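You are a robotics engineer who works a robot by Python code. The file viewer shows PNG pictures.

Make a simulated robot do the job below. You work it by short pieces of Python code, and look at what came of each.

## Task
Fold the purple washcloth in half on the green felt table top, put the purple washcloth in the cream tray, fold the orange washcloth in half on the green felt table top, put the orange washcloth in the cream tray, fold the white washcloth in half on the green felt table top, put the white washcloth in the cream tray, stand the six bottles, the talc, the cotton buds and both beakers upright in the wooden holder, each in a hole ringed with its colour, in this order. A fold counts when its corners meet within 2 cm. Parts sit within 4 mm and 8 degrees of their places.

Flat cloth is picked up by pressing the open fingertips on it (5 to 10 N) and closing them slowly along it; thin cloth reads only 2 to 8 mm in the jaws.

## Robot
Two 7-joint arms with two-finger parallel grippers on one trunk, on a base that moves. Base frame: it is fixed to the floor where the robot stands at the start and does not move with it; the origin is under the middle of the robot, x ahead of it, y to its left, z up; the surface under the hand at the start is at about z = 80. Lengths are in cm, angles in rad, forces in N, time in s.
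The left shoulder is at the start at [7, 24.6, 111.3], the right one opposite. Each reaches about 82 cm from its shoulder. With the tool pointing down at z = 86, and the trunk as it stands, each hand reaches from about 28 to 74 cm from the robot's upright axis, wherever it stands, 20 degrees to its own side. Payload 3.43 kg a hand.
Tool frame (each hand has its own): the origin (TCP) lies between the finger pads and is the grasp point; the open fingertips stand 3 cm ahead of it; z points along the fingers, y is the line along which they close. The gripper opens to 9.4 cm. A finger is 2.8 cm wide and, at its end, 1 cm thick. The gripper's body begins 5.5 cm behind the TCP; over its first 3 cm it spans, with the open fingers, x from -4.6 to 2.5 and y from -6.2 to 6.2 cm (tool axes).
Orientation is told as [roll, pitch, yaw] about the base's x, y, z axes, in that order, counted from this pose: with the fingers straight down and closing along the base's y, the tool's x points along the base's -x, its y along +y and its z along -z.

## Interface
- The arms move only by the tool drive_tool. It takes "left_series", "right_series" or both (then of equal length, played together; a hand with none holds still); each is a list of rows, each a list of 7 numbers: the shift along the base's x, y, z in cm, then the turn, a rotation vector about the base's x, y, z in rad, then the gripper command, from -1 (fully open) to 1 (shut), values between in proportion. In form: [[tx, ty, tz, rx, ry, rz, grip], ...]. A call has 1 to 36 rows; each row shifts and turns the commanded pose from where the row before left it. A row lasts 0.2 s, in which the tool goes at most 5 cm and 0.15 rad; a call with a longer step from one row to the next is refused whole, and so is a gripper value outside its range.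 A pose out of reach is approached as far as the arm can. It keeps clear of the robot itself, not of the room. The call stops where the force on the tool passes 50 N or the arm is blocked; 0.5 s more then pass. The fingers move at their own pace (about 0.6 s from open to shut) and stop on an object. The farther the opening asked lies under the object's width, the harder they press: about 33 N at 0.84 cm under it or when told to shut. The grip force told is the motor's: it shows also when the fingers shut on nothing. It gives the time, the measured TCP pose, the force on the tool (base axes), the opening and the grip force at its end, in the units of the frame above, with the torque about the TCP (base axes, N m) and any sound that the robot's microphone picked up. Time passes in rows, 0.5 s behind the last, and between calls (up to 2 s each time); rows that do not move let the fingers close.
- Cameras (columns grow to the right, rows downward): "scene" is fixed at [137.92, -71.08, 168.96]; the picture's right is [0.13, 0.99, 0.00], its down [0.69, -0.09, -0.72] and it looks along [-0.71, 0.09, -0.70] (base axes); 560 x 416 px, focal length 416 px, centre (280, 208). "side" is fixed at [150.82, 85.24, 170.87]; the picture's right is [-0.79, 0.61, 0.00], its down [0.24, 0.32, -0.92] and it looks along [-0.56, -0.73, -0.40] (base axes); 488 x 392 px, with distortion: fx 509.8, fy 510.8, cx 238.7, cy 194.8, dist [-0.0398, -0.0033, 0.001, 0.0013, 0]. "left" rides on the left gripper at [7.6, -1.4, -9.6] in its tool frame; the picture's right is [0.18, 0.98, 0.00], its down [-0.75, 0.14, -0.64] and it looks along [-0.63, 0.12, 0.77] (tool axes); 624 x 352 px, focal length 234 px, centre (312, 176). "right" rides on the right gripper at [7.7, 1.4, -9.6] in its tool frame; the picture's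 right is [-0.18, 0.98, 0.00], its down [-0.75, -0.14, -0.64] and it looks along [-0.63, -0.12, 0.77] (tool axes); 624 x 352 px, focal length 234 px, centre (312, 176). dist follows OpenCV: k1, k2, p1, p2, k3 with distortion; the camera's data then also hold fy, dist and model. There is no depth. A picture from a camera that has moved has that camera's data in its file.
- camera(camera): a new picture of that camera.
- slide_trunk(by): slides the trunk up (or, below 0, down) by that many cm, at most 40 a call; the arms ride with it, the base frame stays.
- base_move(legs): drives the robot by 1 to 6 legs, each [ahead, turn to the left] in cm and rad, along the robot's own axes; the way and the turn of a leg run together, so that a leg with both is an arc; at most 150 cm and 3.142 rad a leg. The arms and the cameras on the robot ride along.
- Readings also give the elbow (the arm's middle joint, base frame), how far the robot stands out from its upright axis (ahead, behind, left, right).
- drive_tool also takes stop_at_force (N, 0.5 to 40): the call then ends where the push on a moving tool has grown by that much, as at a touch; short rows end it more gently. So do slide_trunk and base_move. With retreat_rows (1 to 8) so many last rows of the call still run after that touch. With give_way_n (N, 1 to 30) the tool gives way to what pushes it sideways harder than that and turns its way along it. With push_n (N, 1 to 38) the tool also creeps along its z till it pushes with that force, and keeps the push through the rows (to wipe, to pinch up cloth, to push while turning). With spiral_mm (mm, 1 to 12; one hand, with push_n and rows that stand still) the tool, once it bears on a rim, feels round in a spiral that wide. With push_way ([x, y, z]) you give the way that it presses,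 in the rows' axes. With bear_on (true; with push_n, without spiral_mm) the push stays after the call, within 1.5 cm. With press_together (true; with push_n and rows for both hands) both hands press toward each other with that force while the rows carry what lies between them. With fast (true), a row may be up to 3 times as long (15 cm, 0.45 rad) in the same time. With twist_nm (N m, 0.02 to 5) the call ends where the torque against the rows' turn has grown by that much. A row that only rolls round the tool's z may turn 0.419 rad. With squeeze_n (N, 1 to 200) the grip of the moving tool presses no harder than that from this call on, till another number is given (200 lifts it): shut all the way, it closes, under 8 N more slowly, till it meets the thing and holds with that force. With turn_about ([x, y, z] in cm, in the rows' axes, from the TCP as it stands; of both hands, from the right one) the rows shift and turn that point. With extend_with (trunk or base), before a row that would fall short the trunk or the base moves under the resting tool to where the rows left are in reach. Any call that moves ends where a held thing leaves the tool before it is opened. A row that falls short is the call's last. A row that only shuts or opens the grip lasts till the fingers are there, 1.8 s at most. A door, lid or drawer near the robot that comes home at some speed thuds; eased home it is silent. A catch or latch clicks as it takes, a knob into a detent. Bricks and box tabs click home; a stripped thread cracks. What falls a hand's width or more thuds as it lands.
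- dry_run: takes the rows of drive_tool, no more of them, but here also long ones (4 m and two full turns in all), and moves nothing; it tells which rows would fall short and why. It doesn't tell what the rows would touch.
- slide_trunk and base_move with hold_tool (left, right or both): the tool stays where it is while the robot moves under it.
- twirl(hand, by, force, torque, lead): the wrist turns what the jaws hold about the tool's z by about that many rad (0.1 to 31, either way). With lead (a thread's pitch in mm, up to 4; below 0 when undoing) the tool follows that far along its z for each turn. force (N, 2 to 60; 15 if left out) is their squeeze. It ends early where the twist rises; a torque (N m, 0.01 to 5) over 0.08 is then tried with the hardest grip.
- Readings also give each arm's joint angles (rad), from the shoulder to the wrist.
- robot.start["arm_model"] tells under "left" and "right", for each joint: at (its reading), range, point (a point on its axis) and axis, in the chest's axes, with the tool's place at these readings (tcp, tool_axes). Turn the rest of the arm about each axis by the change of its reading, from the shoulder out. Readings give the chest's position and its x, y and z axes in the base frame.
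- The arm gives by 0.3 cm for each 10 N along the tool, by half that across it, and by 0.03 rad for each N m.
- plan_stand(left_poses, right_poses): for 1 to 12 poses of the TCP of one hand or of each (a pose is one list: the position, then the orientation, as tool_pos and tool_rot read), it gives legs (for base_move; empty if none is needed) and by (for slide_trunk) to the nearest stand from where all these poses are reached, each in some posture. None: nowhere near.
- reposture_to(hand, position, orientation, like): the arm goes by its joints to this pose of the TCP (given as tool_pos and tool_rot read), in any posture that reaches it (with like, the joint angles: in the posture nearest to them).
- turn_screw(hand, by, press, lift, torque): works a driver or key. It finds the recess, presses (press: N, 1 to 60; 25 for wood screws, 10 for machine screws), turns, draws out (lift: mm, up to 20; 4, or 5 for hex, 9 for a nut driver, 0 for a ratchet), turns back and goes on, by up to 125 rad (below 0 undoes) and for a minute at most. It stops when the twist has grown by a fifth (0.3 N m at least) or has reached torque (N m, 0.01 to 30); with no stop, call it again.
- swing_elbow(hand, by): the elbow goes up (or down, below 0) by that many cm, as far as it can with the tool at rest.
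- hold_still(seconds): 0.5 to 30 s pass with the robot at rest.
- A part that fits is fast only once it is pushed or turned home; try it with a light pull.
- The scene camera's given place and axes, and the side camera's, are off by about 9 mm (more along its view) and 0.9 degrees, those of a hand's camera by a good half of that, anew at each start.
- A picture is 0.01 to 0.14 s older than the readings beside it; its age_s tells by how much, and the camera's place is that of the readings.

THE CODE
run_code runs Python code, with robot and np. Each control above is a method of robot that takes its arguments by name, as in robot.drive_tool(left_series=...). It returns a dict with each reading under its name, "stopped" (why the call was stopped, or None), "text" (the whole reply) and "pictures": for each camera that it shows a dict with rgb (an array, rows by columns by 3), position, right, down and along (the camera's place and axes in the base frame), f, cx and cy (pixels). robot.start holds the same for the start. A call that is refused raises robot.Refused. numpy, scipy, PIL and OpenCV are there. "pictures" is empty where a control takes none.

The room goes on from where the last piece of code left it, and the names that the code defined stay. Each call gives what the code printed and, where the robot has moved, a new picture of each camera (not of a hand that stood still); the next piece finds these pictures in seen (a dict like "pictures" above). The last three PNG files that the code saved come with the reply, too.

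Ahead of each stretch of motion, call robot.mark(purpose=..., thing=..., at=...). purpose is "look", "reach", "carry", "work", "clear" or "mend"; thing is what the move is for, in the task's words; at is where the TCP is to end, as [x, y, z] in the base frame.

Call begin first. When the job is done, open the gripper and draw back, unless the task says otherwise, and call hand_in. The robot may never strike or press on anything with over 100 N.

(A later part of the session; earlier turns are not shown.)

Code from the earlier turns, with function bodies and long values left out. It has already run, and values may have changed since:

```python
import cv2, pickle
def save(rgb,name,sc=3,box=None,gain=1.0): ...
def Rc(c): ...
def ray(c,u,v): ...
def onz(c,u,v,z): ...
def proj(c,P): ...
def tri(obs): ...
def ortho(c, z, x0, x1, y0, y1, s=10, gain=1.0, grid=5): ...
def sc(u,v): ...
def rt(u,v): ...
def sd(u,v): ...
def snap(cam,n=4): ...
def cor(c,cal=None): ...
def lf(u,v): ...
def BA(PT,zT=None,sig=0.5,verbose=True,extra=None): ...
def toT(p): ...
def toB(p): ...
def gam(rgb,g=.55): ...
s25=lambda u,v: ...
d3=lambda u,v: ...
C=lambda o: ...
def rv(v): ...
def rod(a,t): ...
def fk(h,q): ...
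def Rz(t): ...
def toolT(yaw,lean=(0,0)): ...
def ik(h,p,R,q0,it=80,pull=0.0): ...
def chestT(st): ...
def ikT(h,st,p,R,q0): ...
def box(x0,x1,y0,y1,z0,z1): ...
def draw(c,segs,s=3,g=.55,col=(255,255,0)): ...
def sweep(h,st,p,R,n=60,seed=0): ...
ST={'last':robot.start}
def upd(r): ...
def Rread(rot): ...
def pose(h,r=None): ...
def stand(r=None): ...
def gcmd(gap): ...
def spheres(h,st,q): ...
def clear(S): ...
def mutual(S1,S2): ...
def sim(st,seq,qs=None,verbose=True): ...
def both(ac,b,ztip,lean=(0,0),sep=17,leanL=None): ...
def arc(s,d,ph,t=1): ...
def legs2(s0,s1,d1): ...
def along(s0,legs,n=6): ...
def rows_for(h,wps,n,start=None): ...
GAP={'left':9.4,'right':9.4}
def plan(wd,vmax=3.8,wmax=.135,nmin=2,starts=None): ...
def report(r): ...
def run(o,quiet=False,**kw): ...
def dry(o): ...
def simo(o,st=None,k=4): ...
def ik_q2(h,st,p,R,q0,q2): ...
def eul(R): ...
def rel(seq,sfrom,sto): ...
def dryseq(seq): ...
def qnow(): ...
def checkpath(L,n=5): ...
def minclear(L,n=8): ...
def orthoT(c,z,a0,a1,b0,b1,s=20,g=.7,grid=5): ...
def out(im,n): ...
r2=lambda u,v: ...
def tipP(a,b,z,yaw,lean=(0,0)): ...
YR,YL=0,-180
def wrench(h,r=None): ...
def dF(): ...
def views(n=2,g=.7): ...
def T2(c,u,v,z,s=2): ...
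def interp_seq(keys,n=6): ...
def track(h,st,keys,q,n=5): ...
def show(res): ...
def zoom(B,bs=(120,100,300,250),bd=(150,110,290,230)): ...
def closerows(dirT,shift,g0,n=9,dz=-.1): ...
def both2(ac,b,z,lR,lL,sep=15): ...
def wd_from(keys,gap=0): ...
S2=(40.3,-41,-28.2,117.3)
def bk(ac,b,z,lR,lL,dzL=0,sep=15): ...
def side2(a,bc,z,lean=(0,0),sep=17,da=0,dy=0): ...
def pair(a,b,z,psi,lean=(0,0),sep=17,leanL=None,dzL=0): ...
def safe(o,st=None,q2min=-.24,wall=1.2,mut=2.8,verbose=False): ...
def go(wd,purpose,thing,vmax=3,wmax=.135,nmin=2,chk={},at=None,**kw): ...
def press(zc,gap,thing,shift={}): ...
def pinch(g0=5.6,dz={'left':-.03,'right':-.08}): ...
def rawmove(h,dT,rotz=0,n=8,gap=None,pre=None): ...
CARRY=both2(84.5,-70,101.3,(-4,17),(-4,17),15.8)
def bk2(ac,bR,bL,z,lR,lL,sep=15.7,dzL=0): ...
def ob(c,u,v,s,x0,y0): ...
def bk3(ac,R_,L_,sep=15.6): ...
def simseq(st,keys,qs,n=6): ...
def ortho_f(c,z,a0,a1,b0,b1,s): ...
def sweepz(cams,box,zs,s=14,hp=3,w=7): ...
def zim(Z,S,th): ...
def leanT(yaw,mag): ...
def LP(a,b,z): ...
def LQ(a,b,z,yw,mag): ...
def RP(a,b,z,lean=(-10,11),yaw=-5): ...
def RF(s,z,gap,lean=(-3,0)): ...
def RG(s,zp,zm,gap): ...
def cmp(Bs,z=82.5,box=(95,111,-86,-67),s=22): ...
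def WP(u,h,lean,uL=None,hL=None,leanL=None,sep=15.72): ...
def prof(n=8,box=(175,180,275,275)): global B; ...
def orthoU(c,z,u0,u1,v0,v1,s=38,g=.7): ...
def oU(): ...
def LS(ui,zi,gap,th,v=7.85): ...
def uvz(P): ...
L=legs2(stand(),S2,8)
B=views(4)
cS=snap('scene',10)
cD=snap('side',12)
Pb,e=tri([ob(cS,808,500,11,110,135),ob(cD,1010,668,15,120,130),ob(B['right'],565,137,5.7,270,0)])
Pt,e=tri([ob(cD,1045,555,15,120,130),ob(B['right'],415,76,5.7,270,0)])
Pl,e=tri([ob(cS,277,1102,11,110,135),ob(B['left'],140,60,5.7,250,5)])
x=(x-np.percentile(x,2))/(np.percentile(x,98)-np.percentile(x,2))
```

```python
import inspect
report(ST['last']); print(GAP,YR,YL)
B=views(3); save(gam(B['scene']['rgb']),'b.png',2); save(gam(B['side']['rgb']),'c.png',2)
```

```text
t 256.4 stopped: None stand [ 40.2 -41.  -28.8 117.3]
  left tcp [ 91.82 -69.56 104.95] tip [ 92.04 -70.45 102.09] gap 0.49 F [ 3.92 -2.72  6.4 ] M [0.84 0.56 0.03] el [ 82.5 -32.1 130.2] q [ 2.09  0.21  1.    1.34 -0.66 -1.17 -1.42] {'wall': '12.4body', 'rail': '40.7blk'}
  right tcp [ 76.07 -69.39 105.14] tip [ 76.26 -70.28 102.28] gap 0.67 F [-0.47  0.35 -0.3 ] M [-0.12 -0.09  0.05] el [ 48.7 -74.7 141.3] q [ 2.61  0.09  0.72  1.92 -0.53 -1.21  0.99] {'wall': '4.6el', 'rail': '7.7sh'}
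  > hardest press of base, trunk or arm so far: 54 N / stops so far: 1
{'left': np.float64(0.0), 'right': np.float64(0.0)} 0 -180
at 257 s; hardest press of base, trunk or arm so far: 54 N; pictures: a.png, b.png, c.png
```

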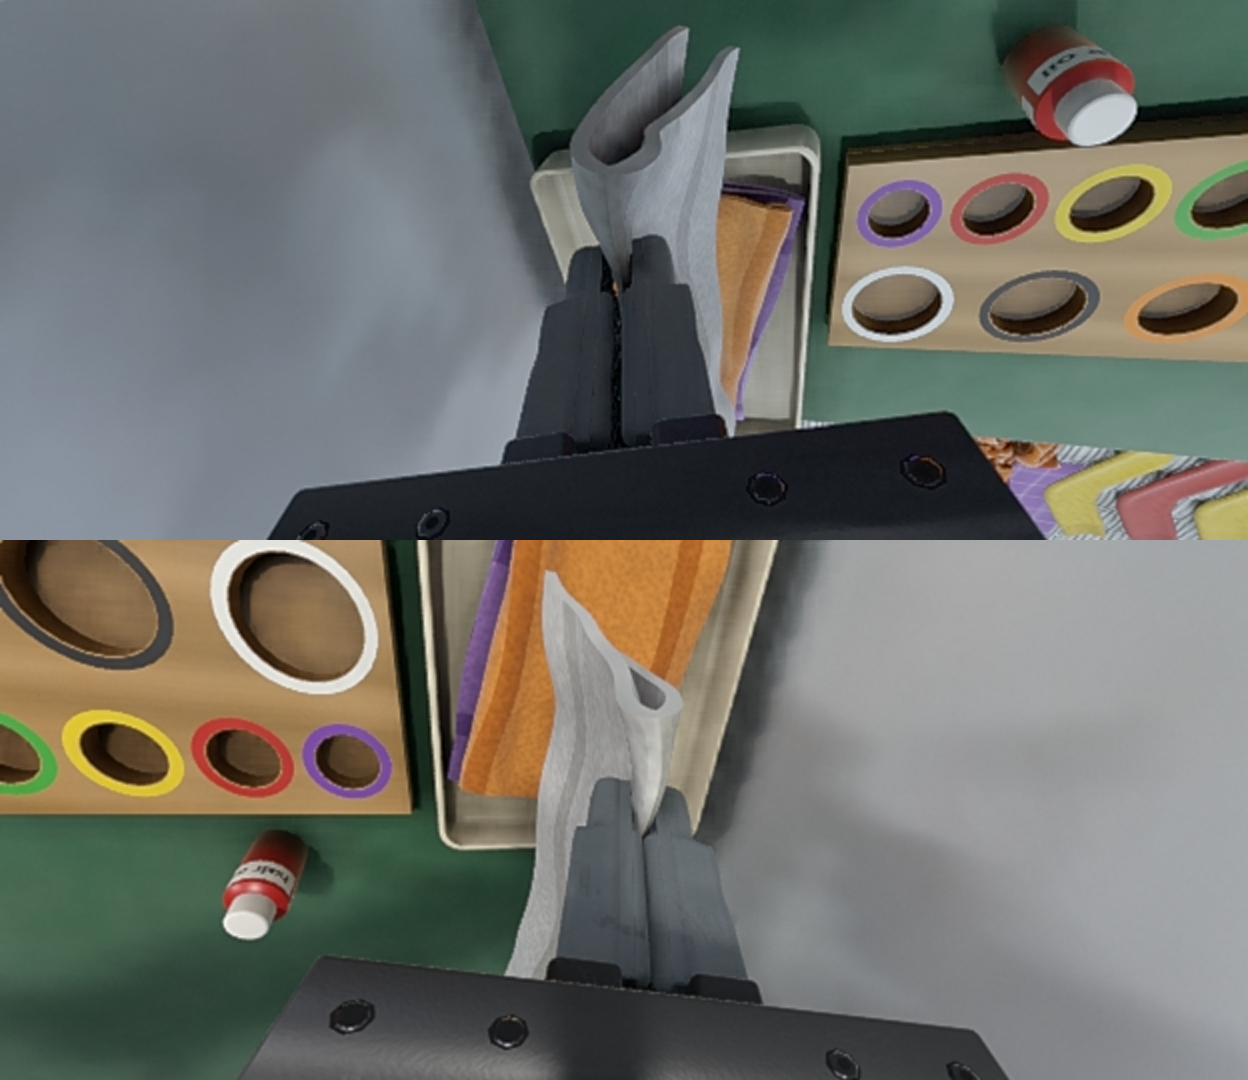

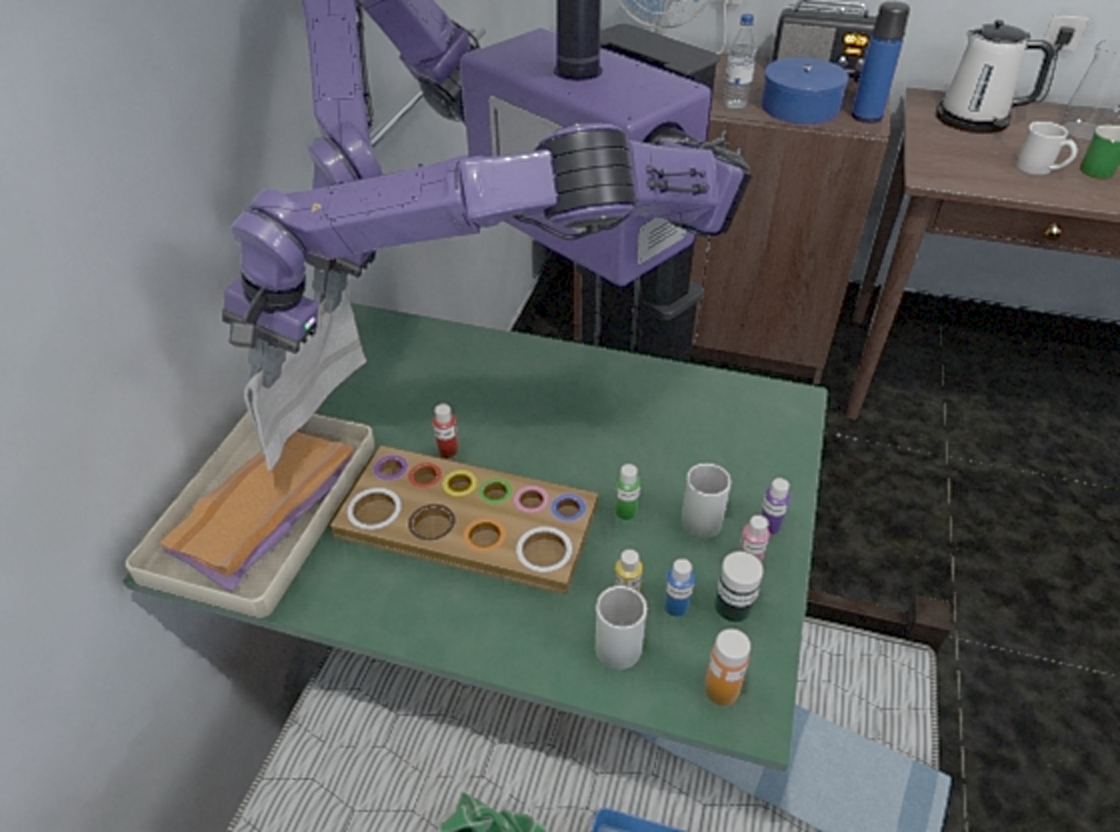

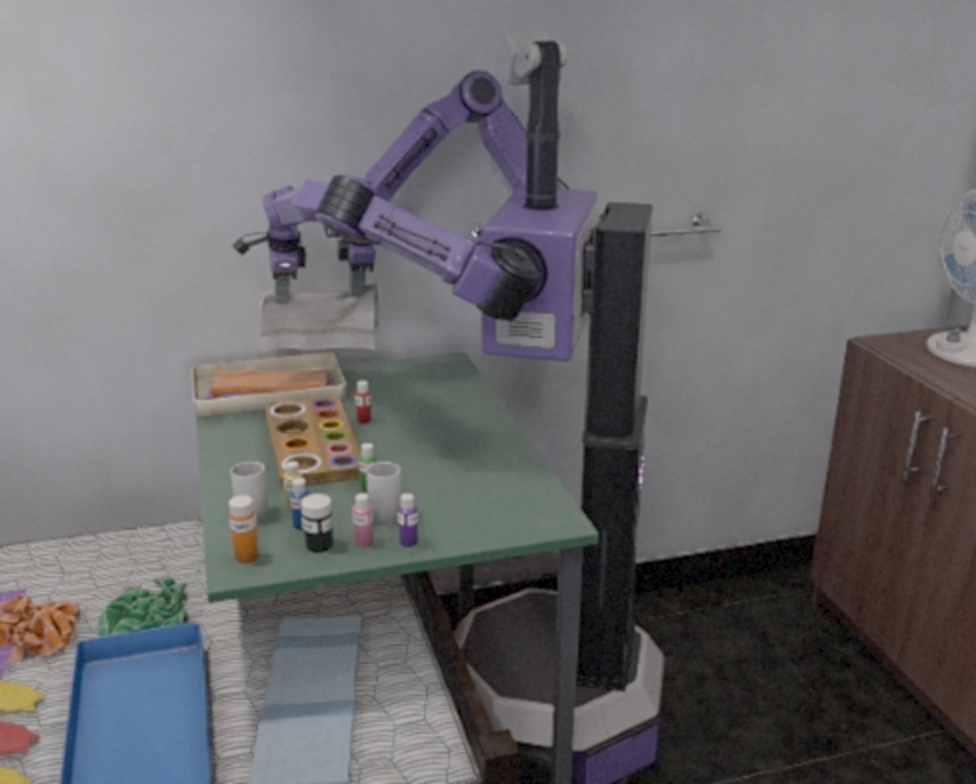

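```python
r=ST['last']; print({k:r[k] for k in r if 'grip' in k or 'gap' in k})
st=stand(); q0=qnow()
def K(aR,bR,zR,lR,bL,zL,lL,sep=15.72,aLl=-7):
    da=np.sqrt(sep**2-(bL-bR)**2-(zL-zR)**2)
    return {'right':tipP(aR,bR,zR,YR,(-5,lR)),'left':tipP(aR+da,bL,zL,YL,(aLl,lL))}
cur={h:pose(h) for h in ('right','left')}
for lR,lL in [(18,30),(20,33),(22,36),(25,38)]:
    keys=[cur,K(82,-75,100,(17+lR)/2,-75.5,100.2,(17+lL)/2+2),K(86.4,-80.3,95.8,lR,-81.6,96.2,lL),K(87,-77,93.6,lR,-78.4,94,lL),K(87.6,-79.3,92,lR,-80.8,92.5,lL)]
    print(lR,lL,simseq(st,keys,q0)[1])
out(orthoT(B['scene'],82.6,76,114,-88,-60,s=24,g=.7,grid=2),'b.png')
out(orthoT(B['left'],82.6,76,114,-88,-60,s=24,g=1,grid=2),'c.png')
```

```text
{'left_finger_gap': 0.49, 'right_finger_gap': 0.67}
18 30 {'q2L': -0.31, 'q2R': -0.01, 'q4': 0.09, 'mut': 3.1, 'wall': 1.1, 'e': 0.87}
20 33 {'q2L': -0.21, 'q2R': -0.04, 'q4': 0.23, 'mut': 3.5, 'wall': 1.8, 'e': 0.31}
22 36 {'q2L': -0.13, 'q2R': -0.07, 'q4': 0.37, 'mut': 4.0, 'wall': 2.6, 'e': 0.01}
25 38 {'q2L': -0.07, 'q2R': -0.11, 'q4': 0.47, 'mut': 4.1, 'wall': 3.7, 'e': 0.01}
at 257 s; hardest press of base, trunk or arm so far: 54 N; pictures: b.png, c.png
```

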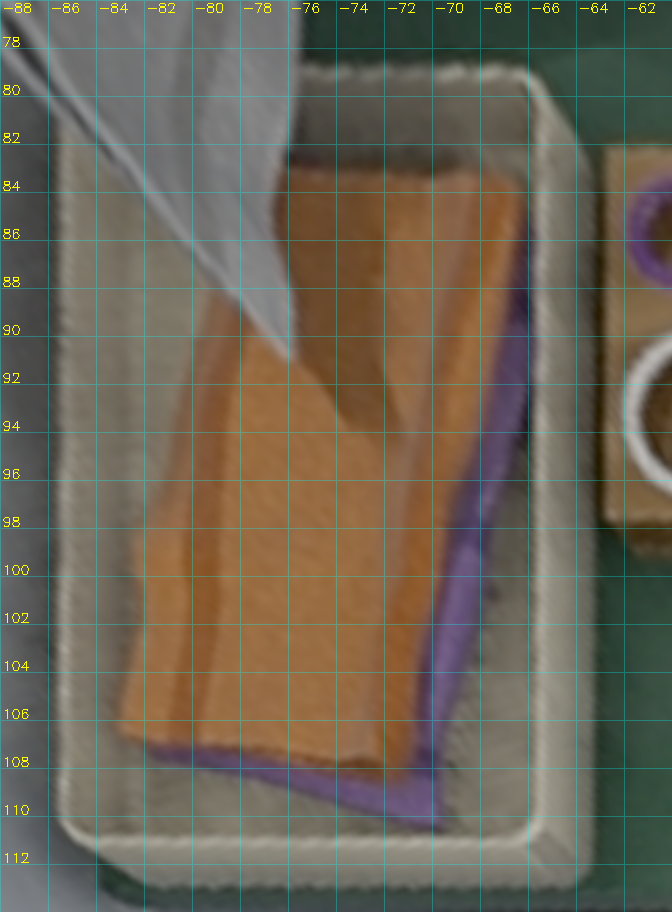

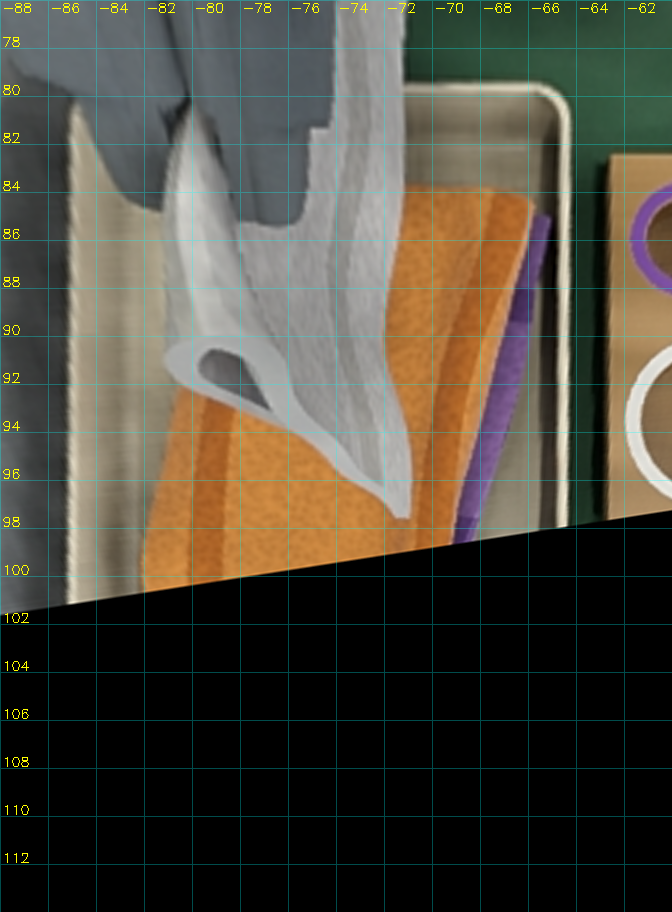

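```python
k1=K(82,-75,100.3,20,-75.6,100.5,29); k2=K(86.6,-80.0,95.9,22,-81.3,96.3,37)
print(simseq(st,[cur,k1,k2,K(87.2,-77,93.6,22,-78.4,94,37),K(87.9,-79.2,92,22,-80.8,92.5,37)],q0)[1])
r=go(wd_from([(.5,k1,0),(1,k2,0)]),'carry','white washcloth',vmax=2.0,wmax=.06,squeeze_n=30)
if r:
    print(r['text'])
    B=views(3); zoom(B,(90,130,230,310),(80,110,210,220))
```

```text
{'q2L': -0.12, 'q2R': -0.07, 'q4': 0.36, 'mut': 4.1, 'wall': 2.7, 'e': 0.01}
safe True {'q2': -0.05, 'wall': 2.7, 'rail': 7.5, 'mut': 4.1, 'e': 0.01, 'q4': 0.56}
dry: 11 rows; every row is in reach
t 260.2 stopped: None stand [ 40.2 -41.  -28.8 117.2]
  left tcp [101.95 -79.48  98.61] tip [102.28 -81.27  96.22] gap 0.49 F [ 4.25 -2.48  6.9 ] M [ 1.18  0.49 -0.21] el [ 81.4 -40.4 117.8] q [ 1.63 -0.05  1.18  0.55 -0.68 -0.94 -1.95] {'wall': '5.3body', 'rail': '45.9el'}
  right tcp [ 86.38 -78.91  98.63] tip [ 86.62 -80.02  95.86] gap 0.67 F [-0.58  0.09  0.1 ] M [-0.03 -0.1   0.06] el [ 56.4 -76.3 133.5] q [ 2.25  0.    0.56  1.45 -0.68 -1.18  0.8 ] {'wall': '2.9el', 'rail': '7.5sh'}
  > left joints allow a turn about the tool's z of: [1.047, -5.236] / right joints allow a turn about the tool's z of: [1.745, -4.189] / hardest press of base, trunk or arm so far: 54 N / stops so far: 1
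t: 260.2
left_tool_pos: [64.41, -112.08, 98.61]
left_tool_rot: [0.642, 0.113, 2.787]
left_contact_force: [3.0, -3.9, 6.9]
left_moment: [1.28, 0.01, -0.21]
left_finger_gap: 0.49
left_grasp_force: 32.9
left_joint angles: [1.628, -0.054, 1.176, 0.55, -0.681, -0.944, -1.953]
left_elbow: [60.1, -68.1, 117.79]
right_tool_pos: [50.21, -105.67, 98.63]
right_tool_rot: [-0.382, -0.082, -0.374]
right_contact_force: [-0.5, 0.3, 0.1]
right_moment: [-0.07, -0.08, 0.06]
right_finger_gap: 0.67
right_grasp_force: 5.0
right_joint angles: [2.25, 0.002, 0.564, 1.454, -0.684, -1.176, 0.796]
right_elbow: [23.4, -91.9, 133.5]
left joints allow a turn about the tool's z of: [1.047, -5.236]
right joints allow a turn about the tool's z of: [1.745, -4.189]
trunk travel left (down, up): [-75.3, 8.7]
robot x, y, heading: [21.74, -52.98, -0.888]
stands out: [77.0, 27.0, 31.0, 31.0]
chest position: [21.78, -53.16, 117.25]
chest axes: [[0.6302, -0.7765, -0.0002], [0.7765, 0.6302, -0.0001], [0.0002, 0.0, 1.0]]
hardest press of base, trunk or arm so far: 54 N
stops so far: 1
at 261 s; hardest press of base, trunk or arm so far: 54 N; pictures: scene, right, left, side, a.png, b.png, c.png
```

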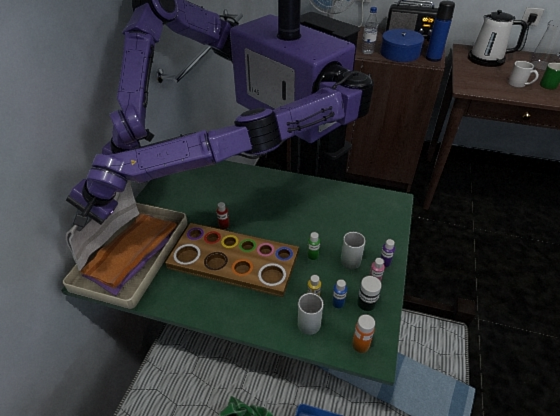

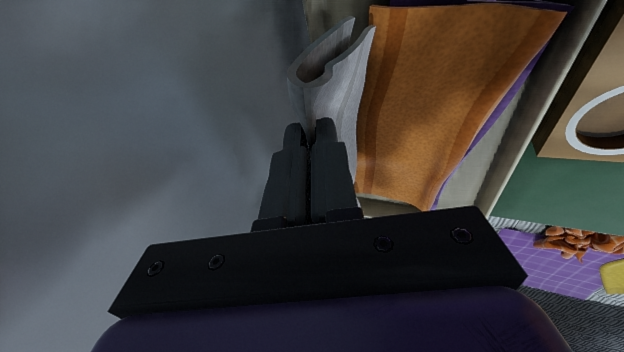

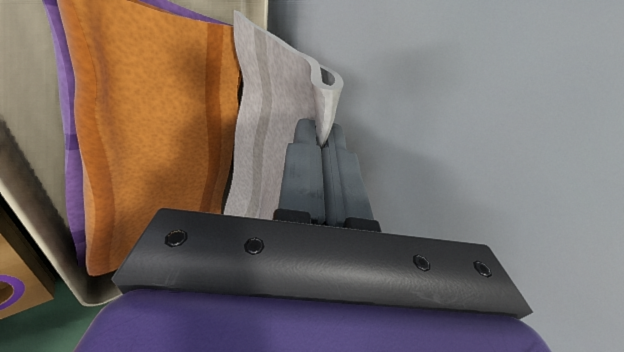

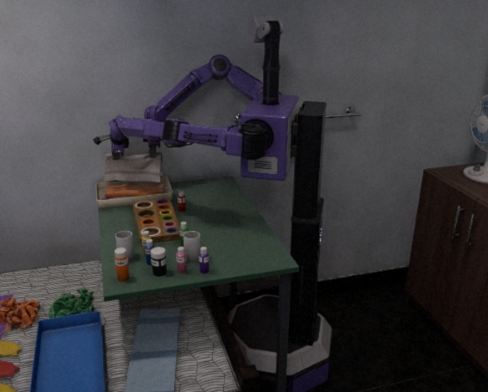

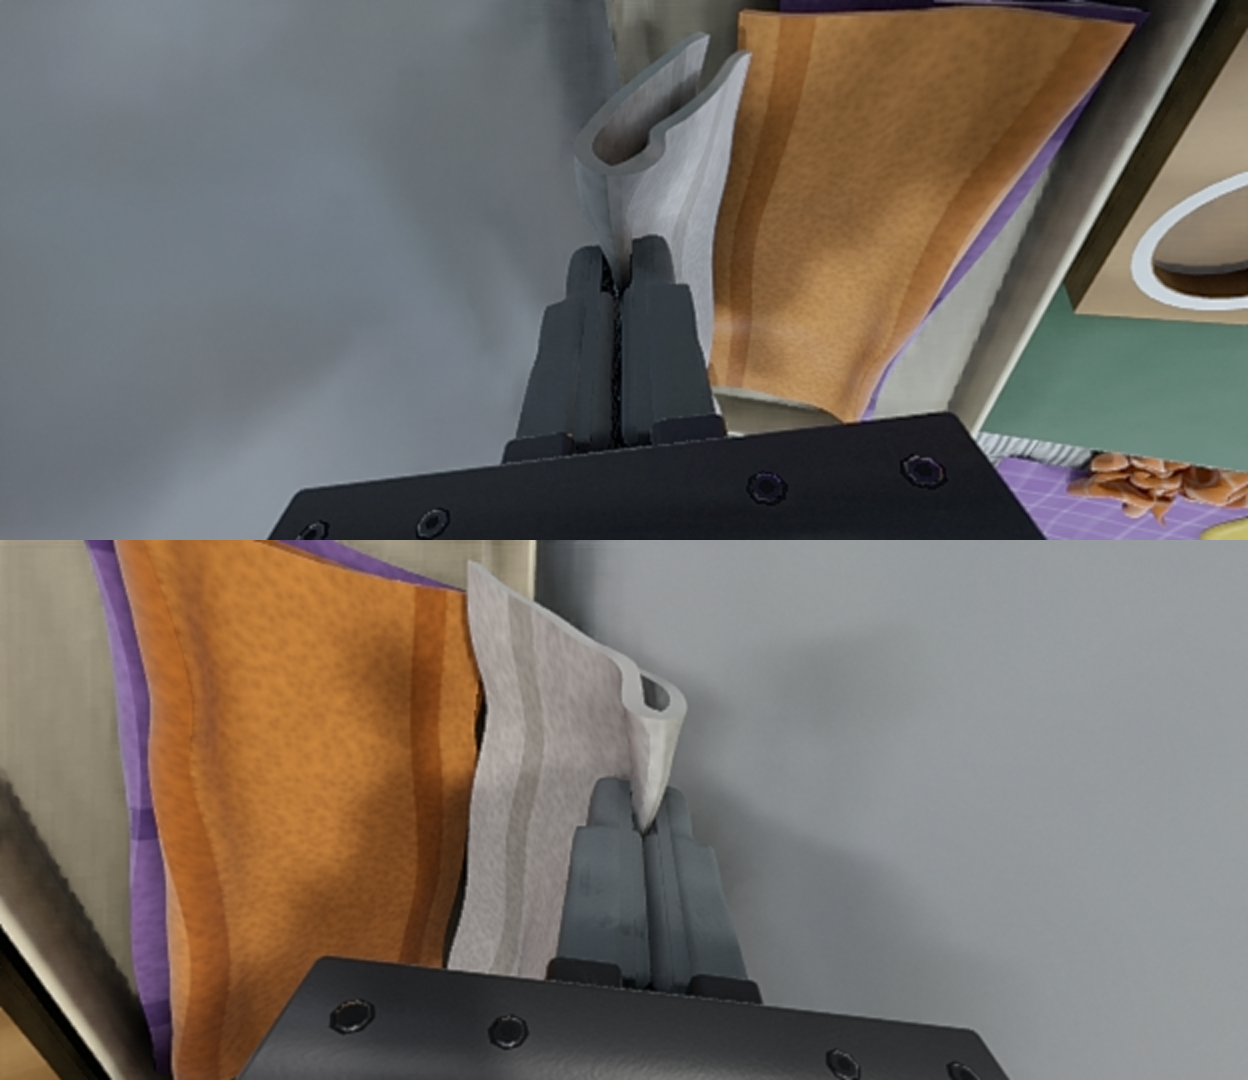

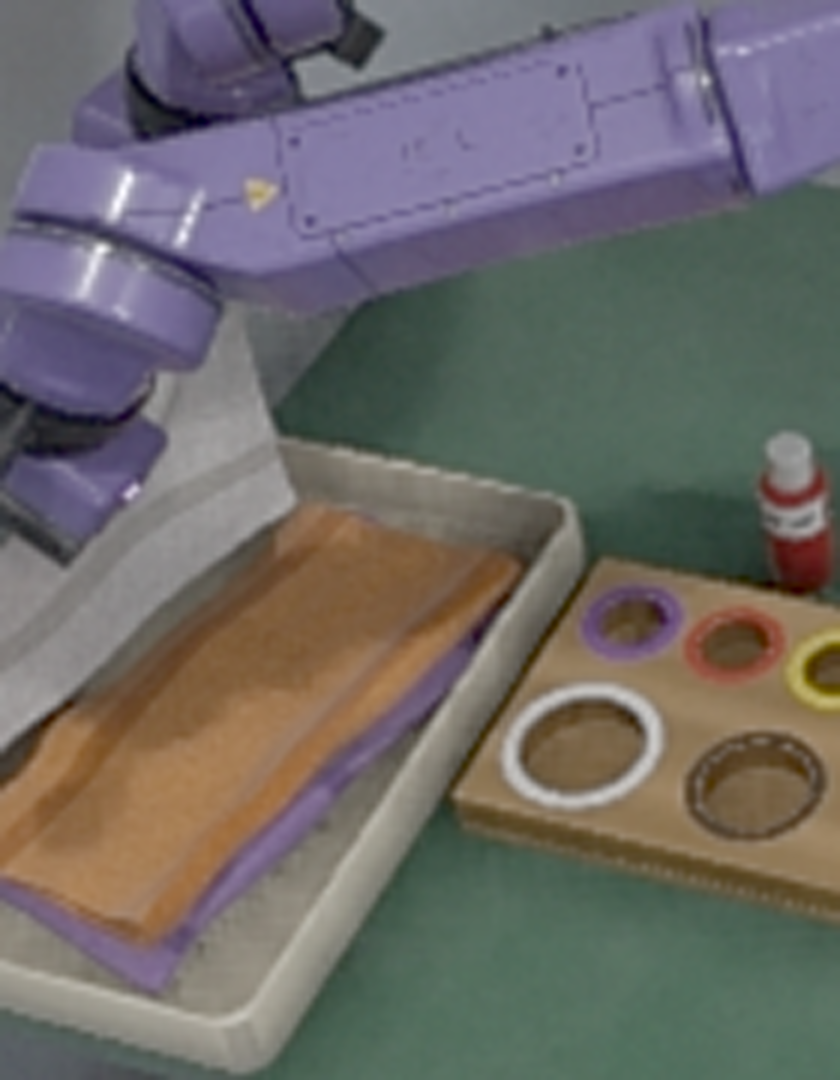

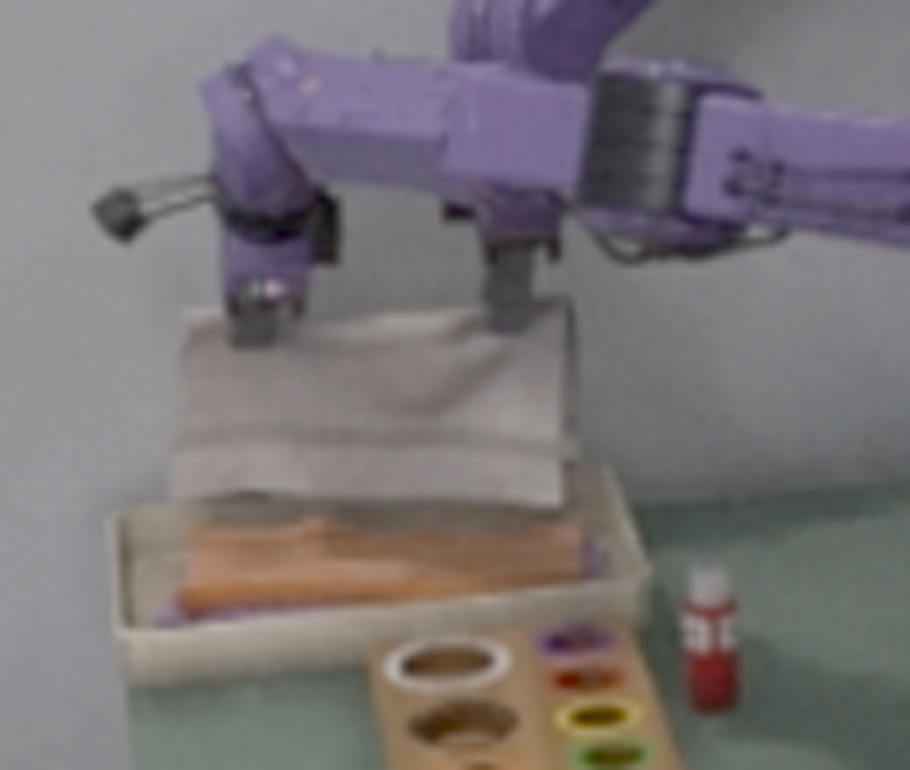

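```python
def T3(obs):
    P,e=tri(obs); return np.round(toT(P),2),e
print('Rb',T3([ob(B['right'],749,53,2,0,0),ob(B['scene'],297,499,6,90,130),ob(B['side'],562,503,7,80,110)]))
print('Rt',T3([ob(B['right'],704,35,2,0,0),ob(B['side'],577,457,7,80,110)]))
print('Lb',T3([ob(B['left'],470,23,2,0,0),ob(B['side'],172,497,7,80,110)]))
print('orange near',T2(B['right'],741,13,82.5))
save(gam(B['scene']['rgb']),'b.png',10,(55,190,155,300)); save(gam(B['side']['rgb']),'c.png',12,(92,145,180,210))
save(gam(B['left']['rgb'],.9),'a.png',6,(200,0,380,150))
```

```text
Rb (array([ 83.83, -78.3 ,  83.88]), [array([ 1. , -0.4]), array([-0.3,  0.1]), array([ 0.1, -0.1])])
Rt (array([ 82.52, -79.56,  86.38]), [array([-0.2,  1.4]), array([0.2, 0. ])])
Lb (array([108.24, -80.7 ,  85.96]), [array([0.1, 2.7]), array([-0.4,  0. ])])
orange near [ 82.69 -78.94  82.5 ]
at 261 s; hardest press of base, trunk or arm so far: 54 N; pictures: b.png, c.png, a.png
```

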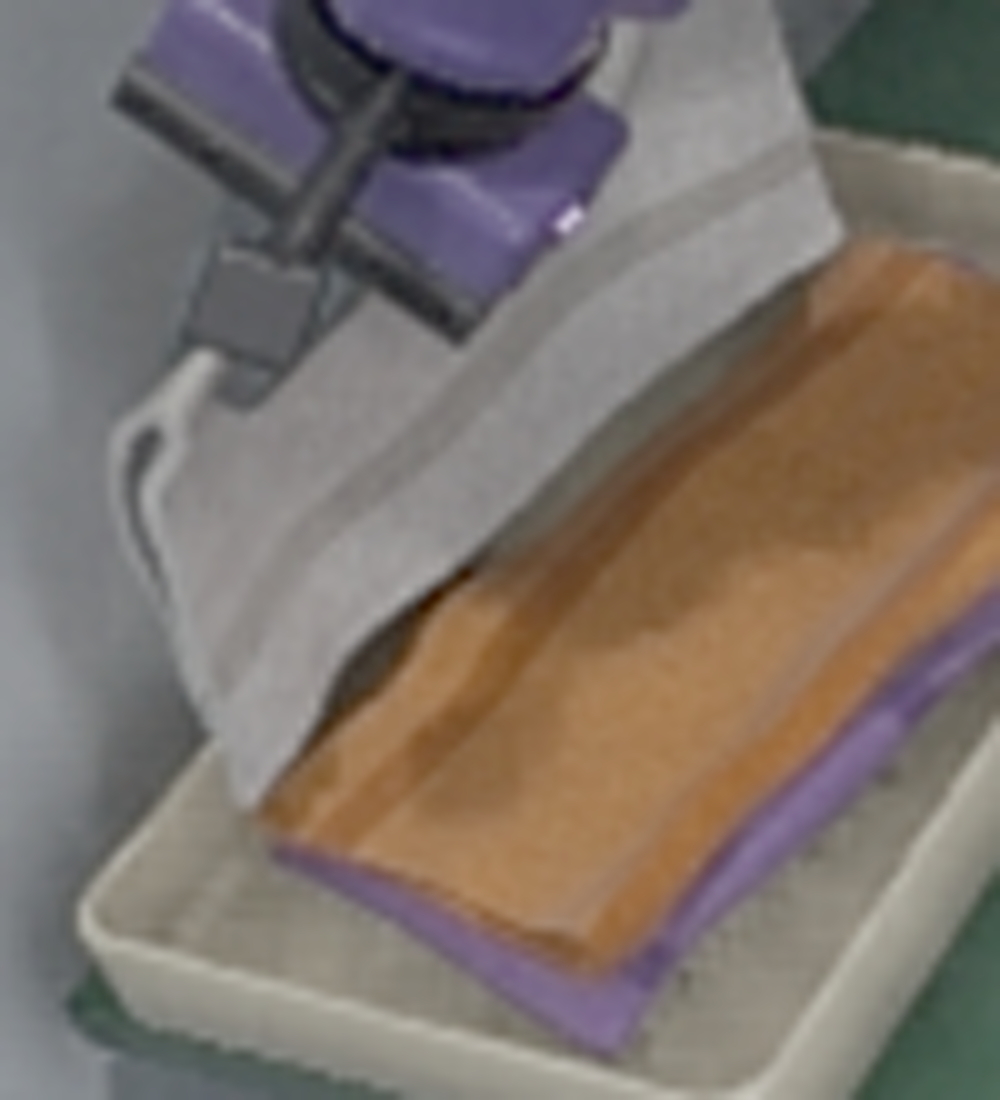

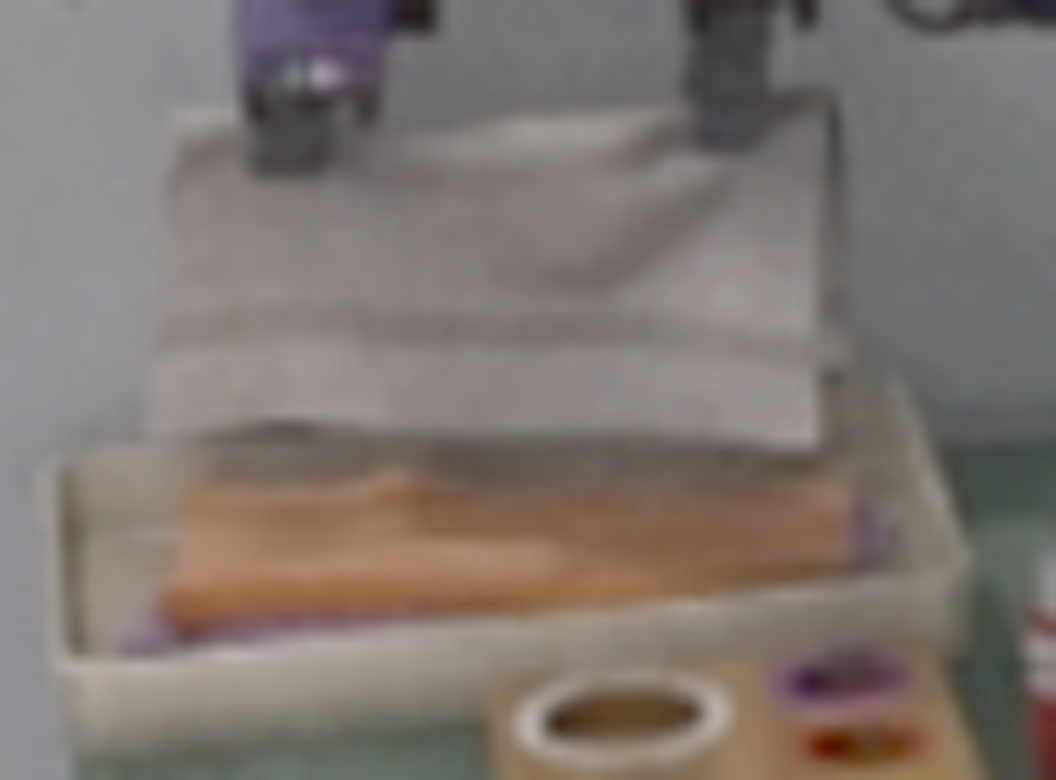

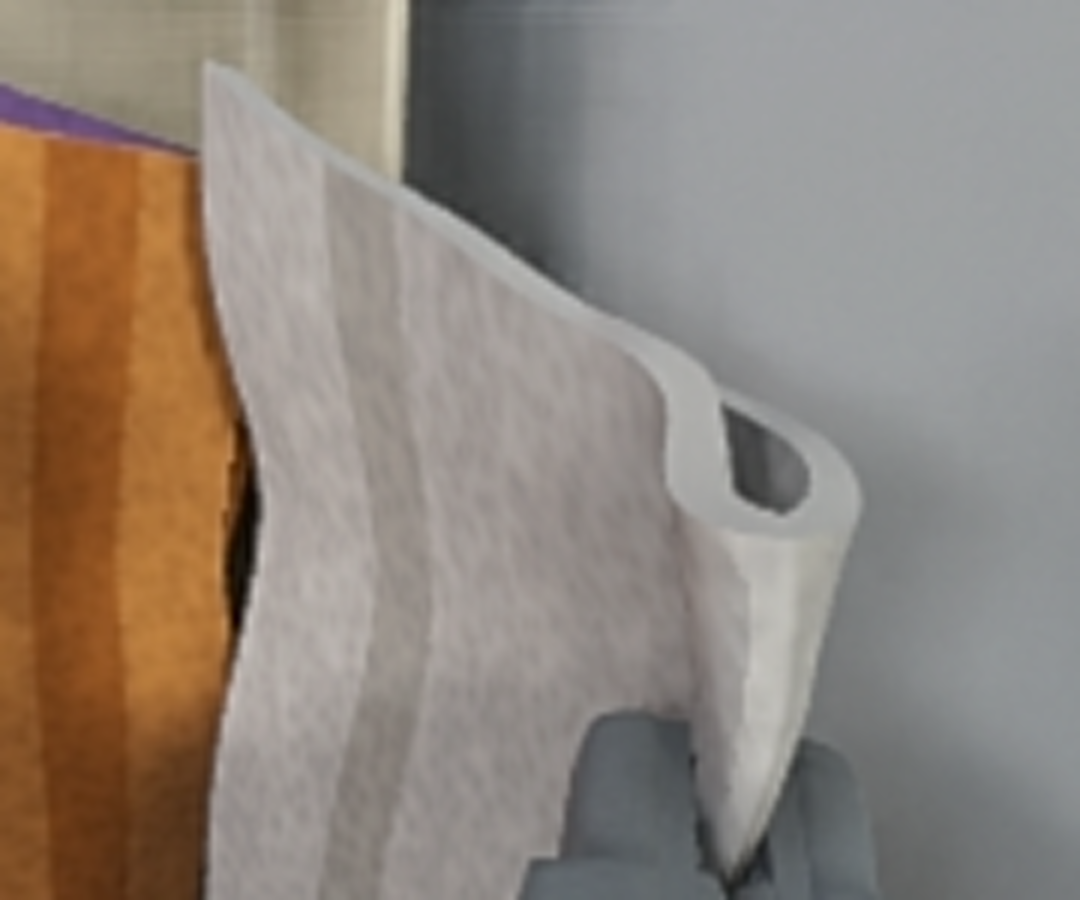

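```python
ka=K(86.62,-79.7,94.45,22,-81.0,95.2,37); kb=K(87.1,-76.4,93.75,22,-79.0,94.6,37); kc=K(87.6,-75.8,92.8,22,-78.6,94.0,37)
r=go(wd_from([(.3,ka,0),(.75,kb,0),(1,kc,0)]),'carry','white washcloth',vmax=.8,wmax=.06)
def lk():
    global B
    B={k:snap(k,3) for k in['right','left','scene','side']}
    out(np.vstack([cv2.resize(gam(B['right']['rgb'][:160,250:500],.7),None,fx=4,fy=4,interpolation=cv2.INTER_CUBIC),cv2.resize(gam(B['left']['rgb'][:160,130:380],.9),None,fx=4,fy=4,interpolation=cv2.INTER_CUBIC)]),'a.png')
    save(gam(B['scene']['rgb']),'b.png',8,(60,185,195,315)); save(gam(B['side']['rgb']),'c.png',12,(92,145,180,210))
lk()
```

```text
safe True {'q2': -0.11, 'wall': 2.9, 'rail': 7.5, 'mut': 3.8, 'e': 0.01, 'q4': 0.55}
dry: 15 rows; every row is in reach
t 264.1 stopped: None stand [ 40.2 -41.  -28.8 117.4]
  left tcp [102.64 -76.91  96.48] tip [102.99 -78.72  94.11] gap 0.49 F [ 4.14 -2.74  6.6 ] M [ 1.2   0.5  -0.22] el [ 83.4 -37.3 118.3] q [ 1.65  0.07  1.12  0.75 -0.73 -0.82 -1.95] {'wall': '8.0body', 'rail': '48.7fa'}
  right tcp [ 87.33 -74.67  95.57] tip [ 87.58 -75.81  92.81] gap 0.67 F [-0.24  0.33  0.2 ] M [-0.09 -0.05  0.04] el [ 58.6 -73.8 131.8] q [ 2.18 -0.11  0.58  1.41 -0.7  -1.16  0.89] {'wall': '5.3el', 'rail': '7.5sh'}
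  > left joints allow a turn about the tool's z of: [1.047, -5.585] / right joints allow a turn about the tool's z of: [1.222, -4.189] / hardest press of base, trunk or arm so far: 54 N / stops so far: 1
at 264 s; hardest press of base, trunk or arm so far: 54 N; pictures: scene, right, left, side, a.png, b.png, c.png
```

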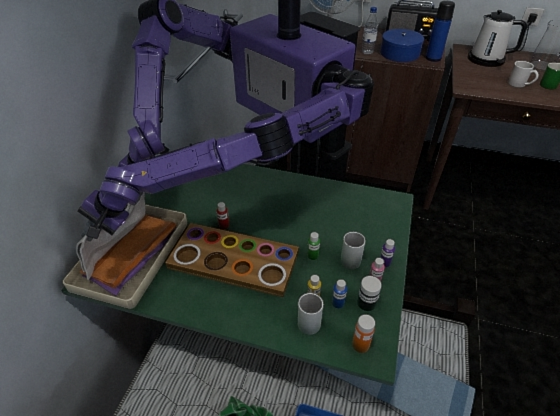

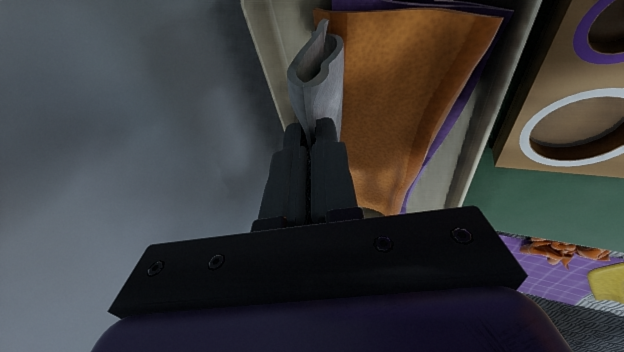

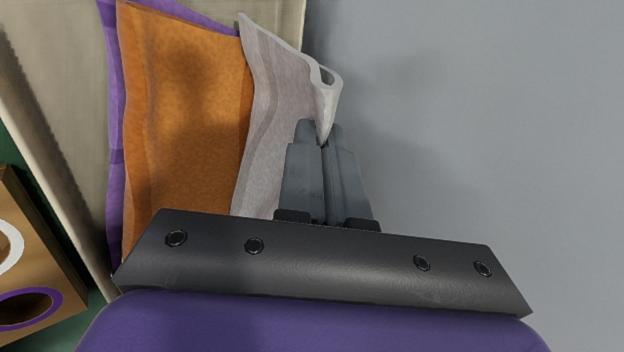

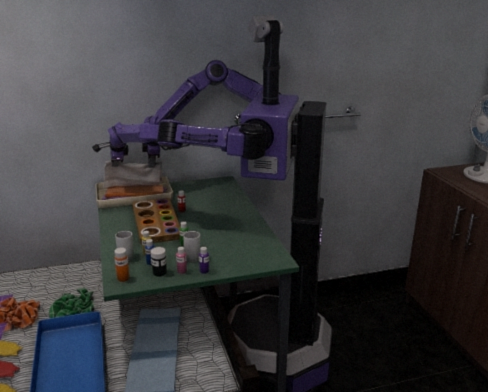

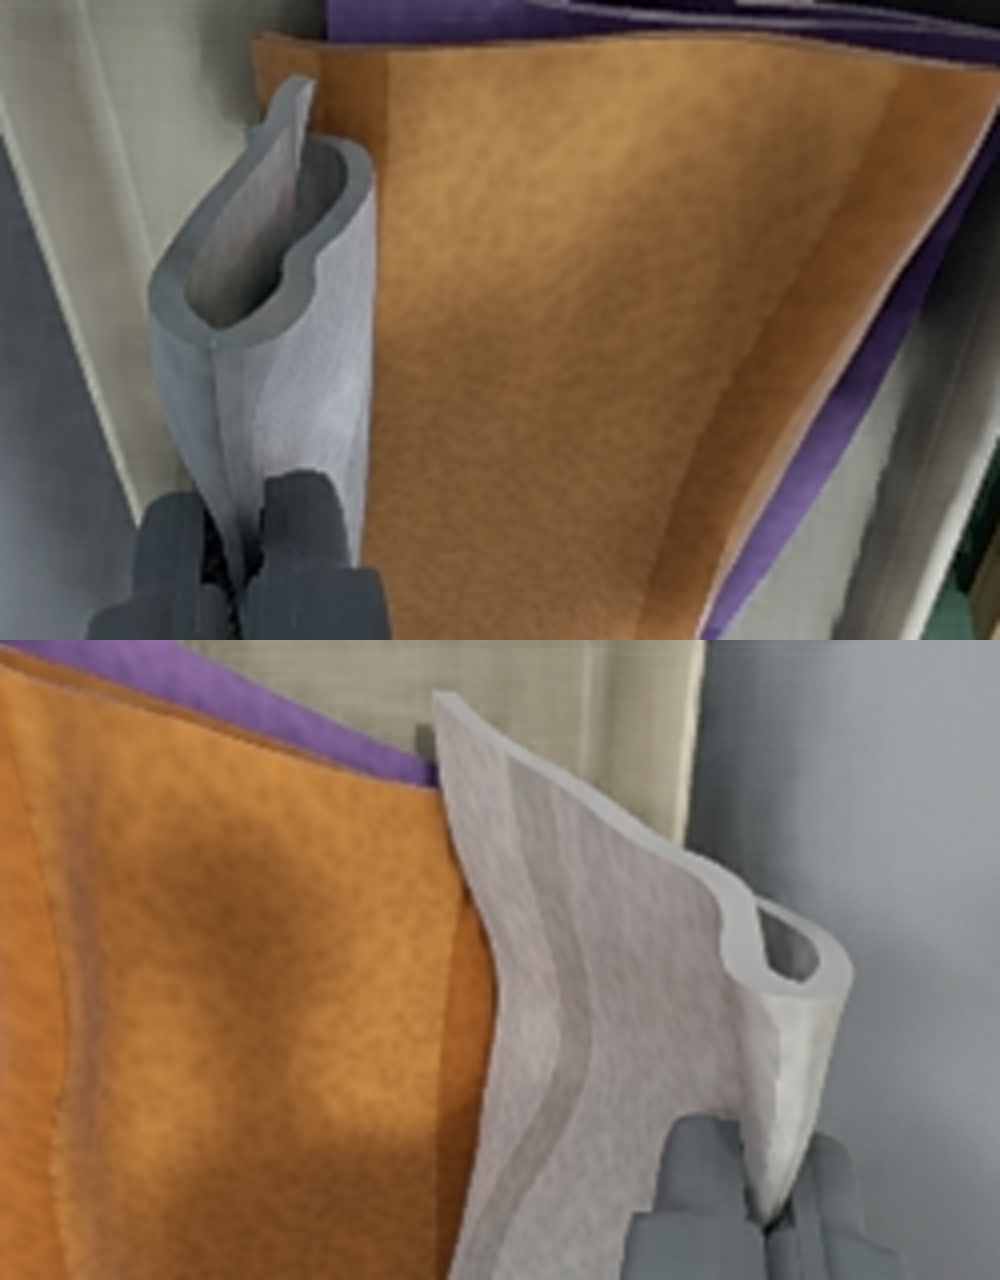

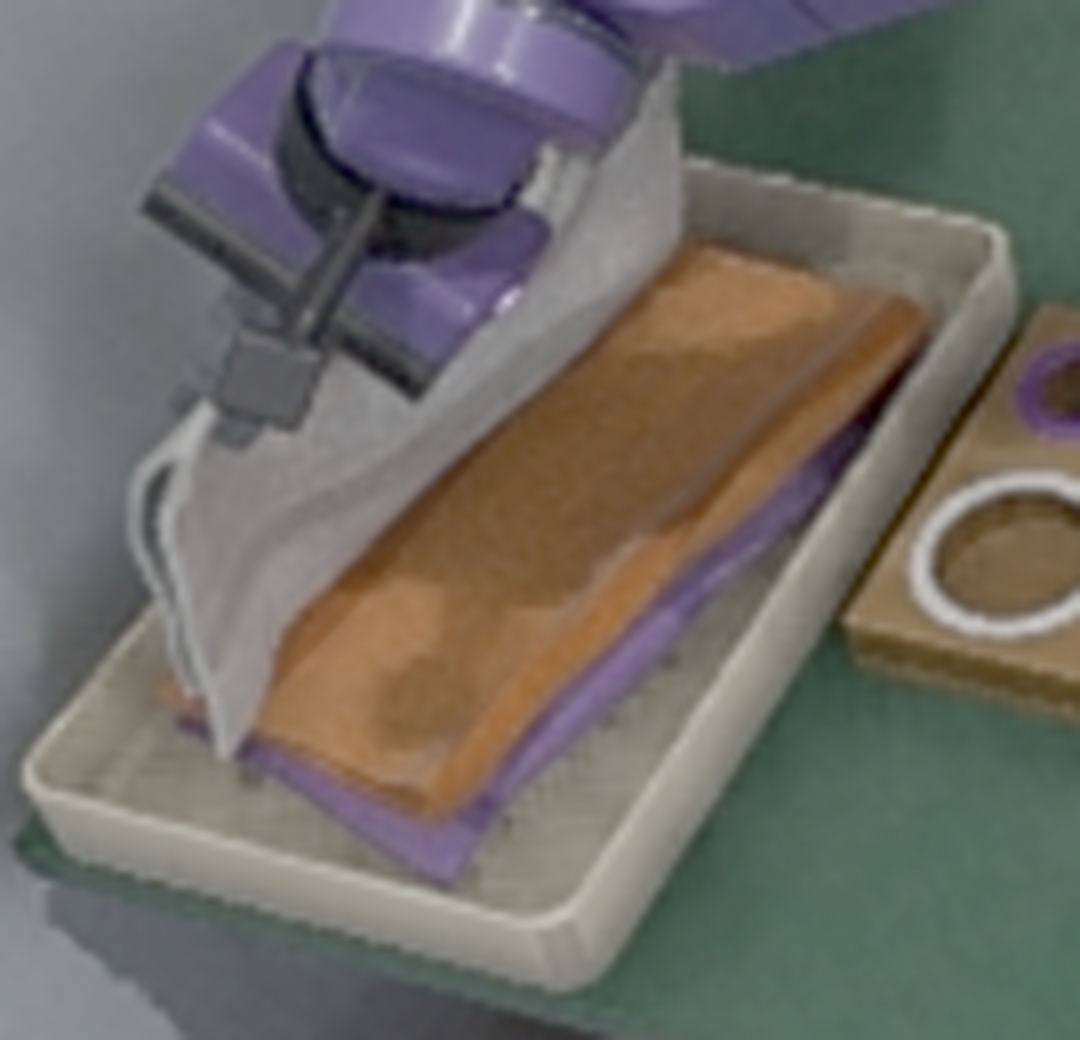

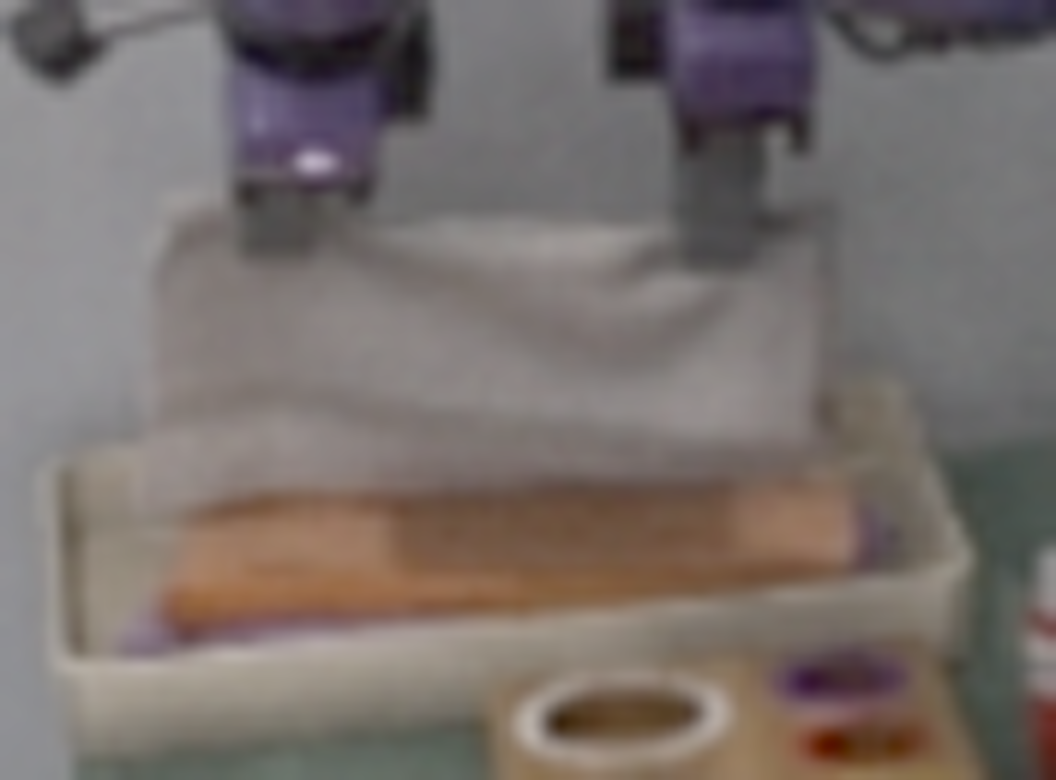

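```python
def PR(u,v,z): return np.round(toT(onz(*ob(B['right'],u,v,4,250,0),z)),2)
def PL(u,v,z): return np.round(toT(onz(*ob(B['left'],u,v-640,4,130,0),z)),2)
for z in (82.7,83.1): print('Rb',PR(248,128,z))
for z in (83,83.5,84): print('Rt',PR(304,78,z))
print('Rt tri',T3([ob(B['right'],304,78,4,250,0),ob(B['side'],833,440,12,92,145)]))
print('Lb',T3([ob(B['left'],443,692-640,4,130,0),ob(B['scene'],228,756,8,60,185),ob(B['side'],140,515,12,92,145)]))
print('Lt ray',[np.round(toT(onz(*ob(B['scene'],192,692,8,60,185),z)),2) for z in (83.5,84,84.5)])
print('orange corner',PR(255,37,82.6))
save(gam(snap('scene',8)['rgb']),'b.png',20,(68,235,118,290))
```

```text
Rb [ 84.16 -79.1   82.7 ]
Rb [ 84.06 -78.92  83.1 ]
Rt [ 83.36 -77.59  83.  ]
Rt [ 83.25 -77.4   83.5 ]
Rt [ 83.15 -77.21  84.  ]
Rt tri (array([ 83.3 , -77.18,  84.28]), [array([-0.4,  3.5]), array([0.5, 0.1])])
Lb (array([108.89, -78.52,  83.71]), [array([-1.5,  3.6]), array([-0.6,  0.4]), array([-0.3, -0.1])])
Lt ray [array([106.76, -81.27,  83.5 ]), array([107.04, -80.87,  84.  ]), array([107.33, -80.48,  84.5 ])]
orange corner [ 82.63 -78.64  82.6 ]
at 264 s; hardest press of base, trunk or arm so far: 54 N; pictures: b.png
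```

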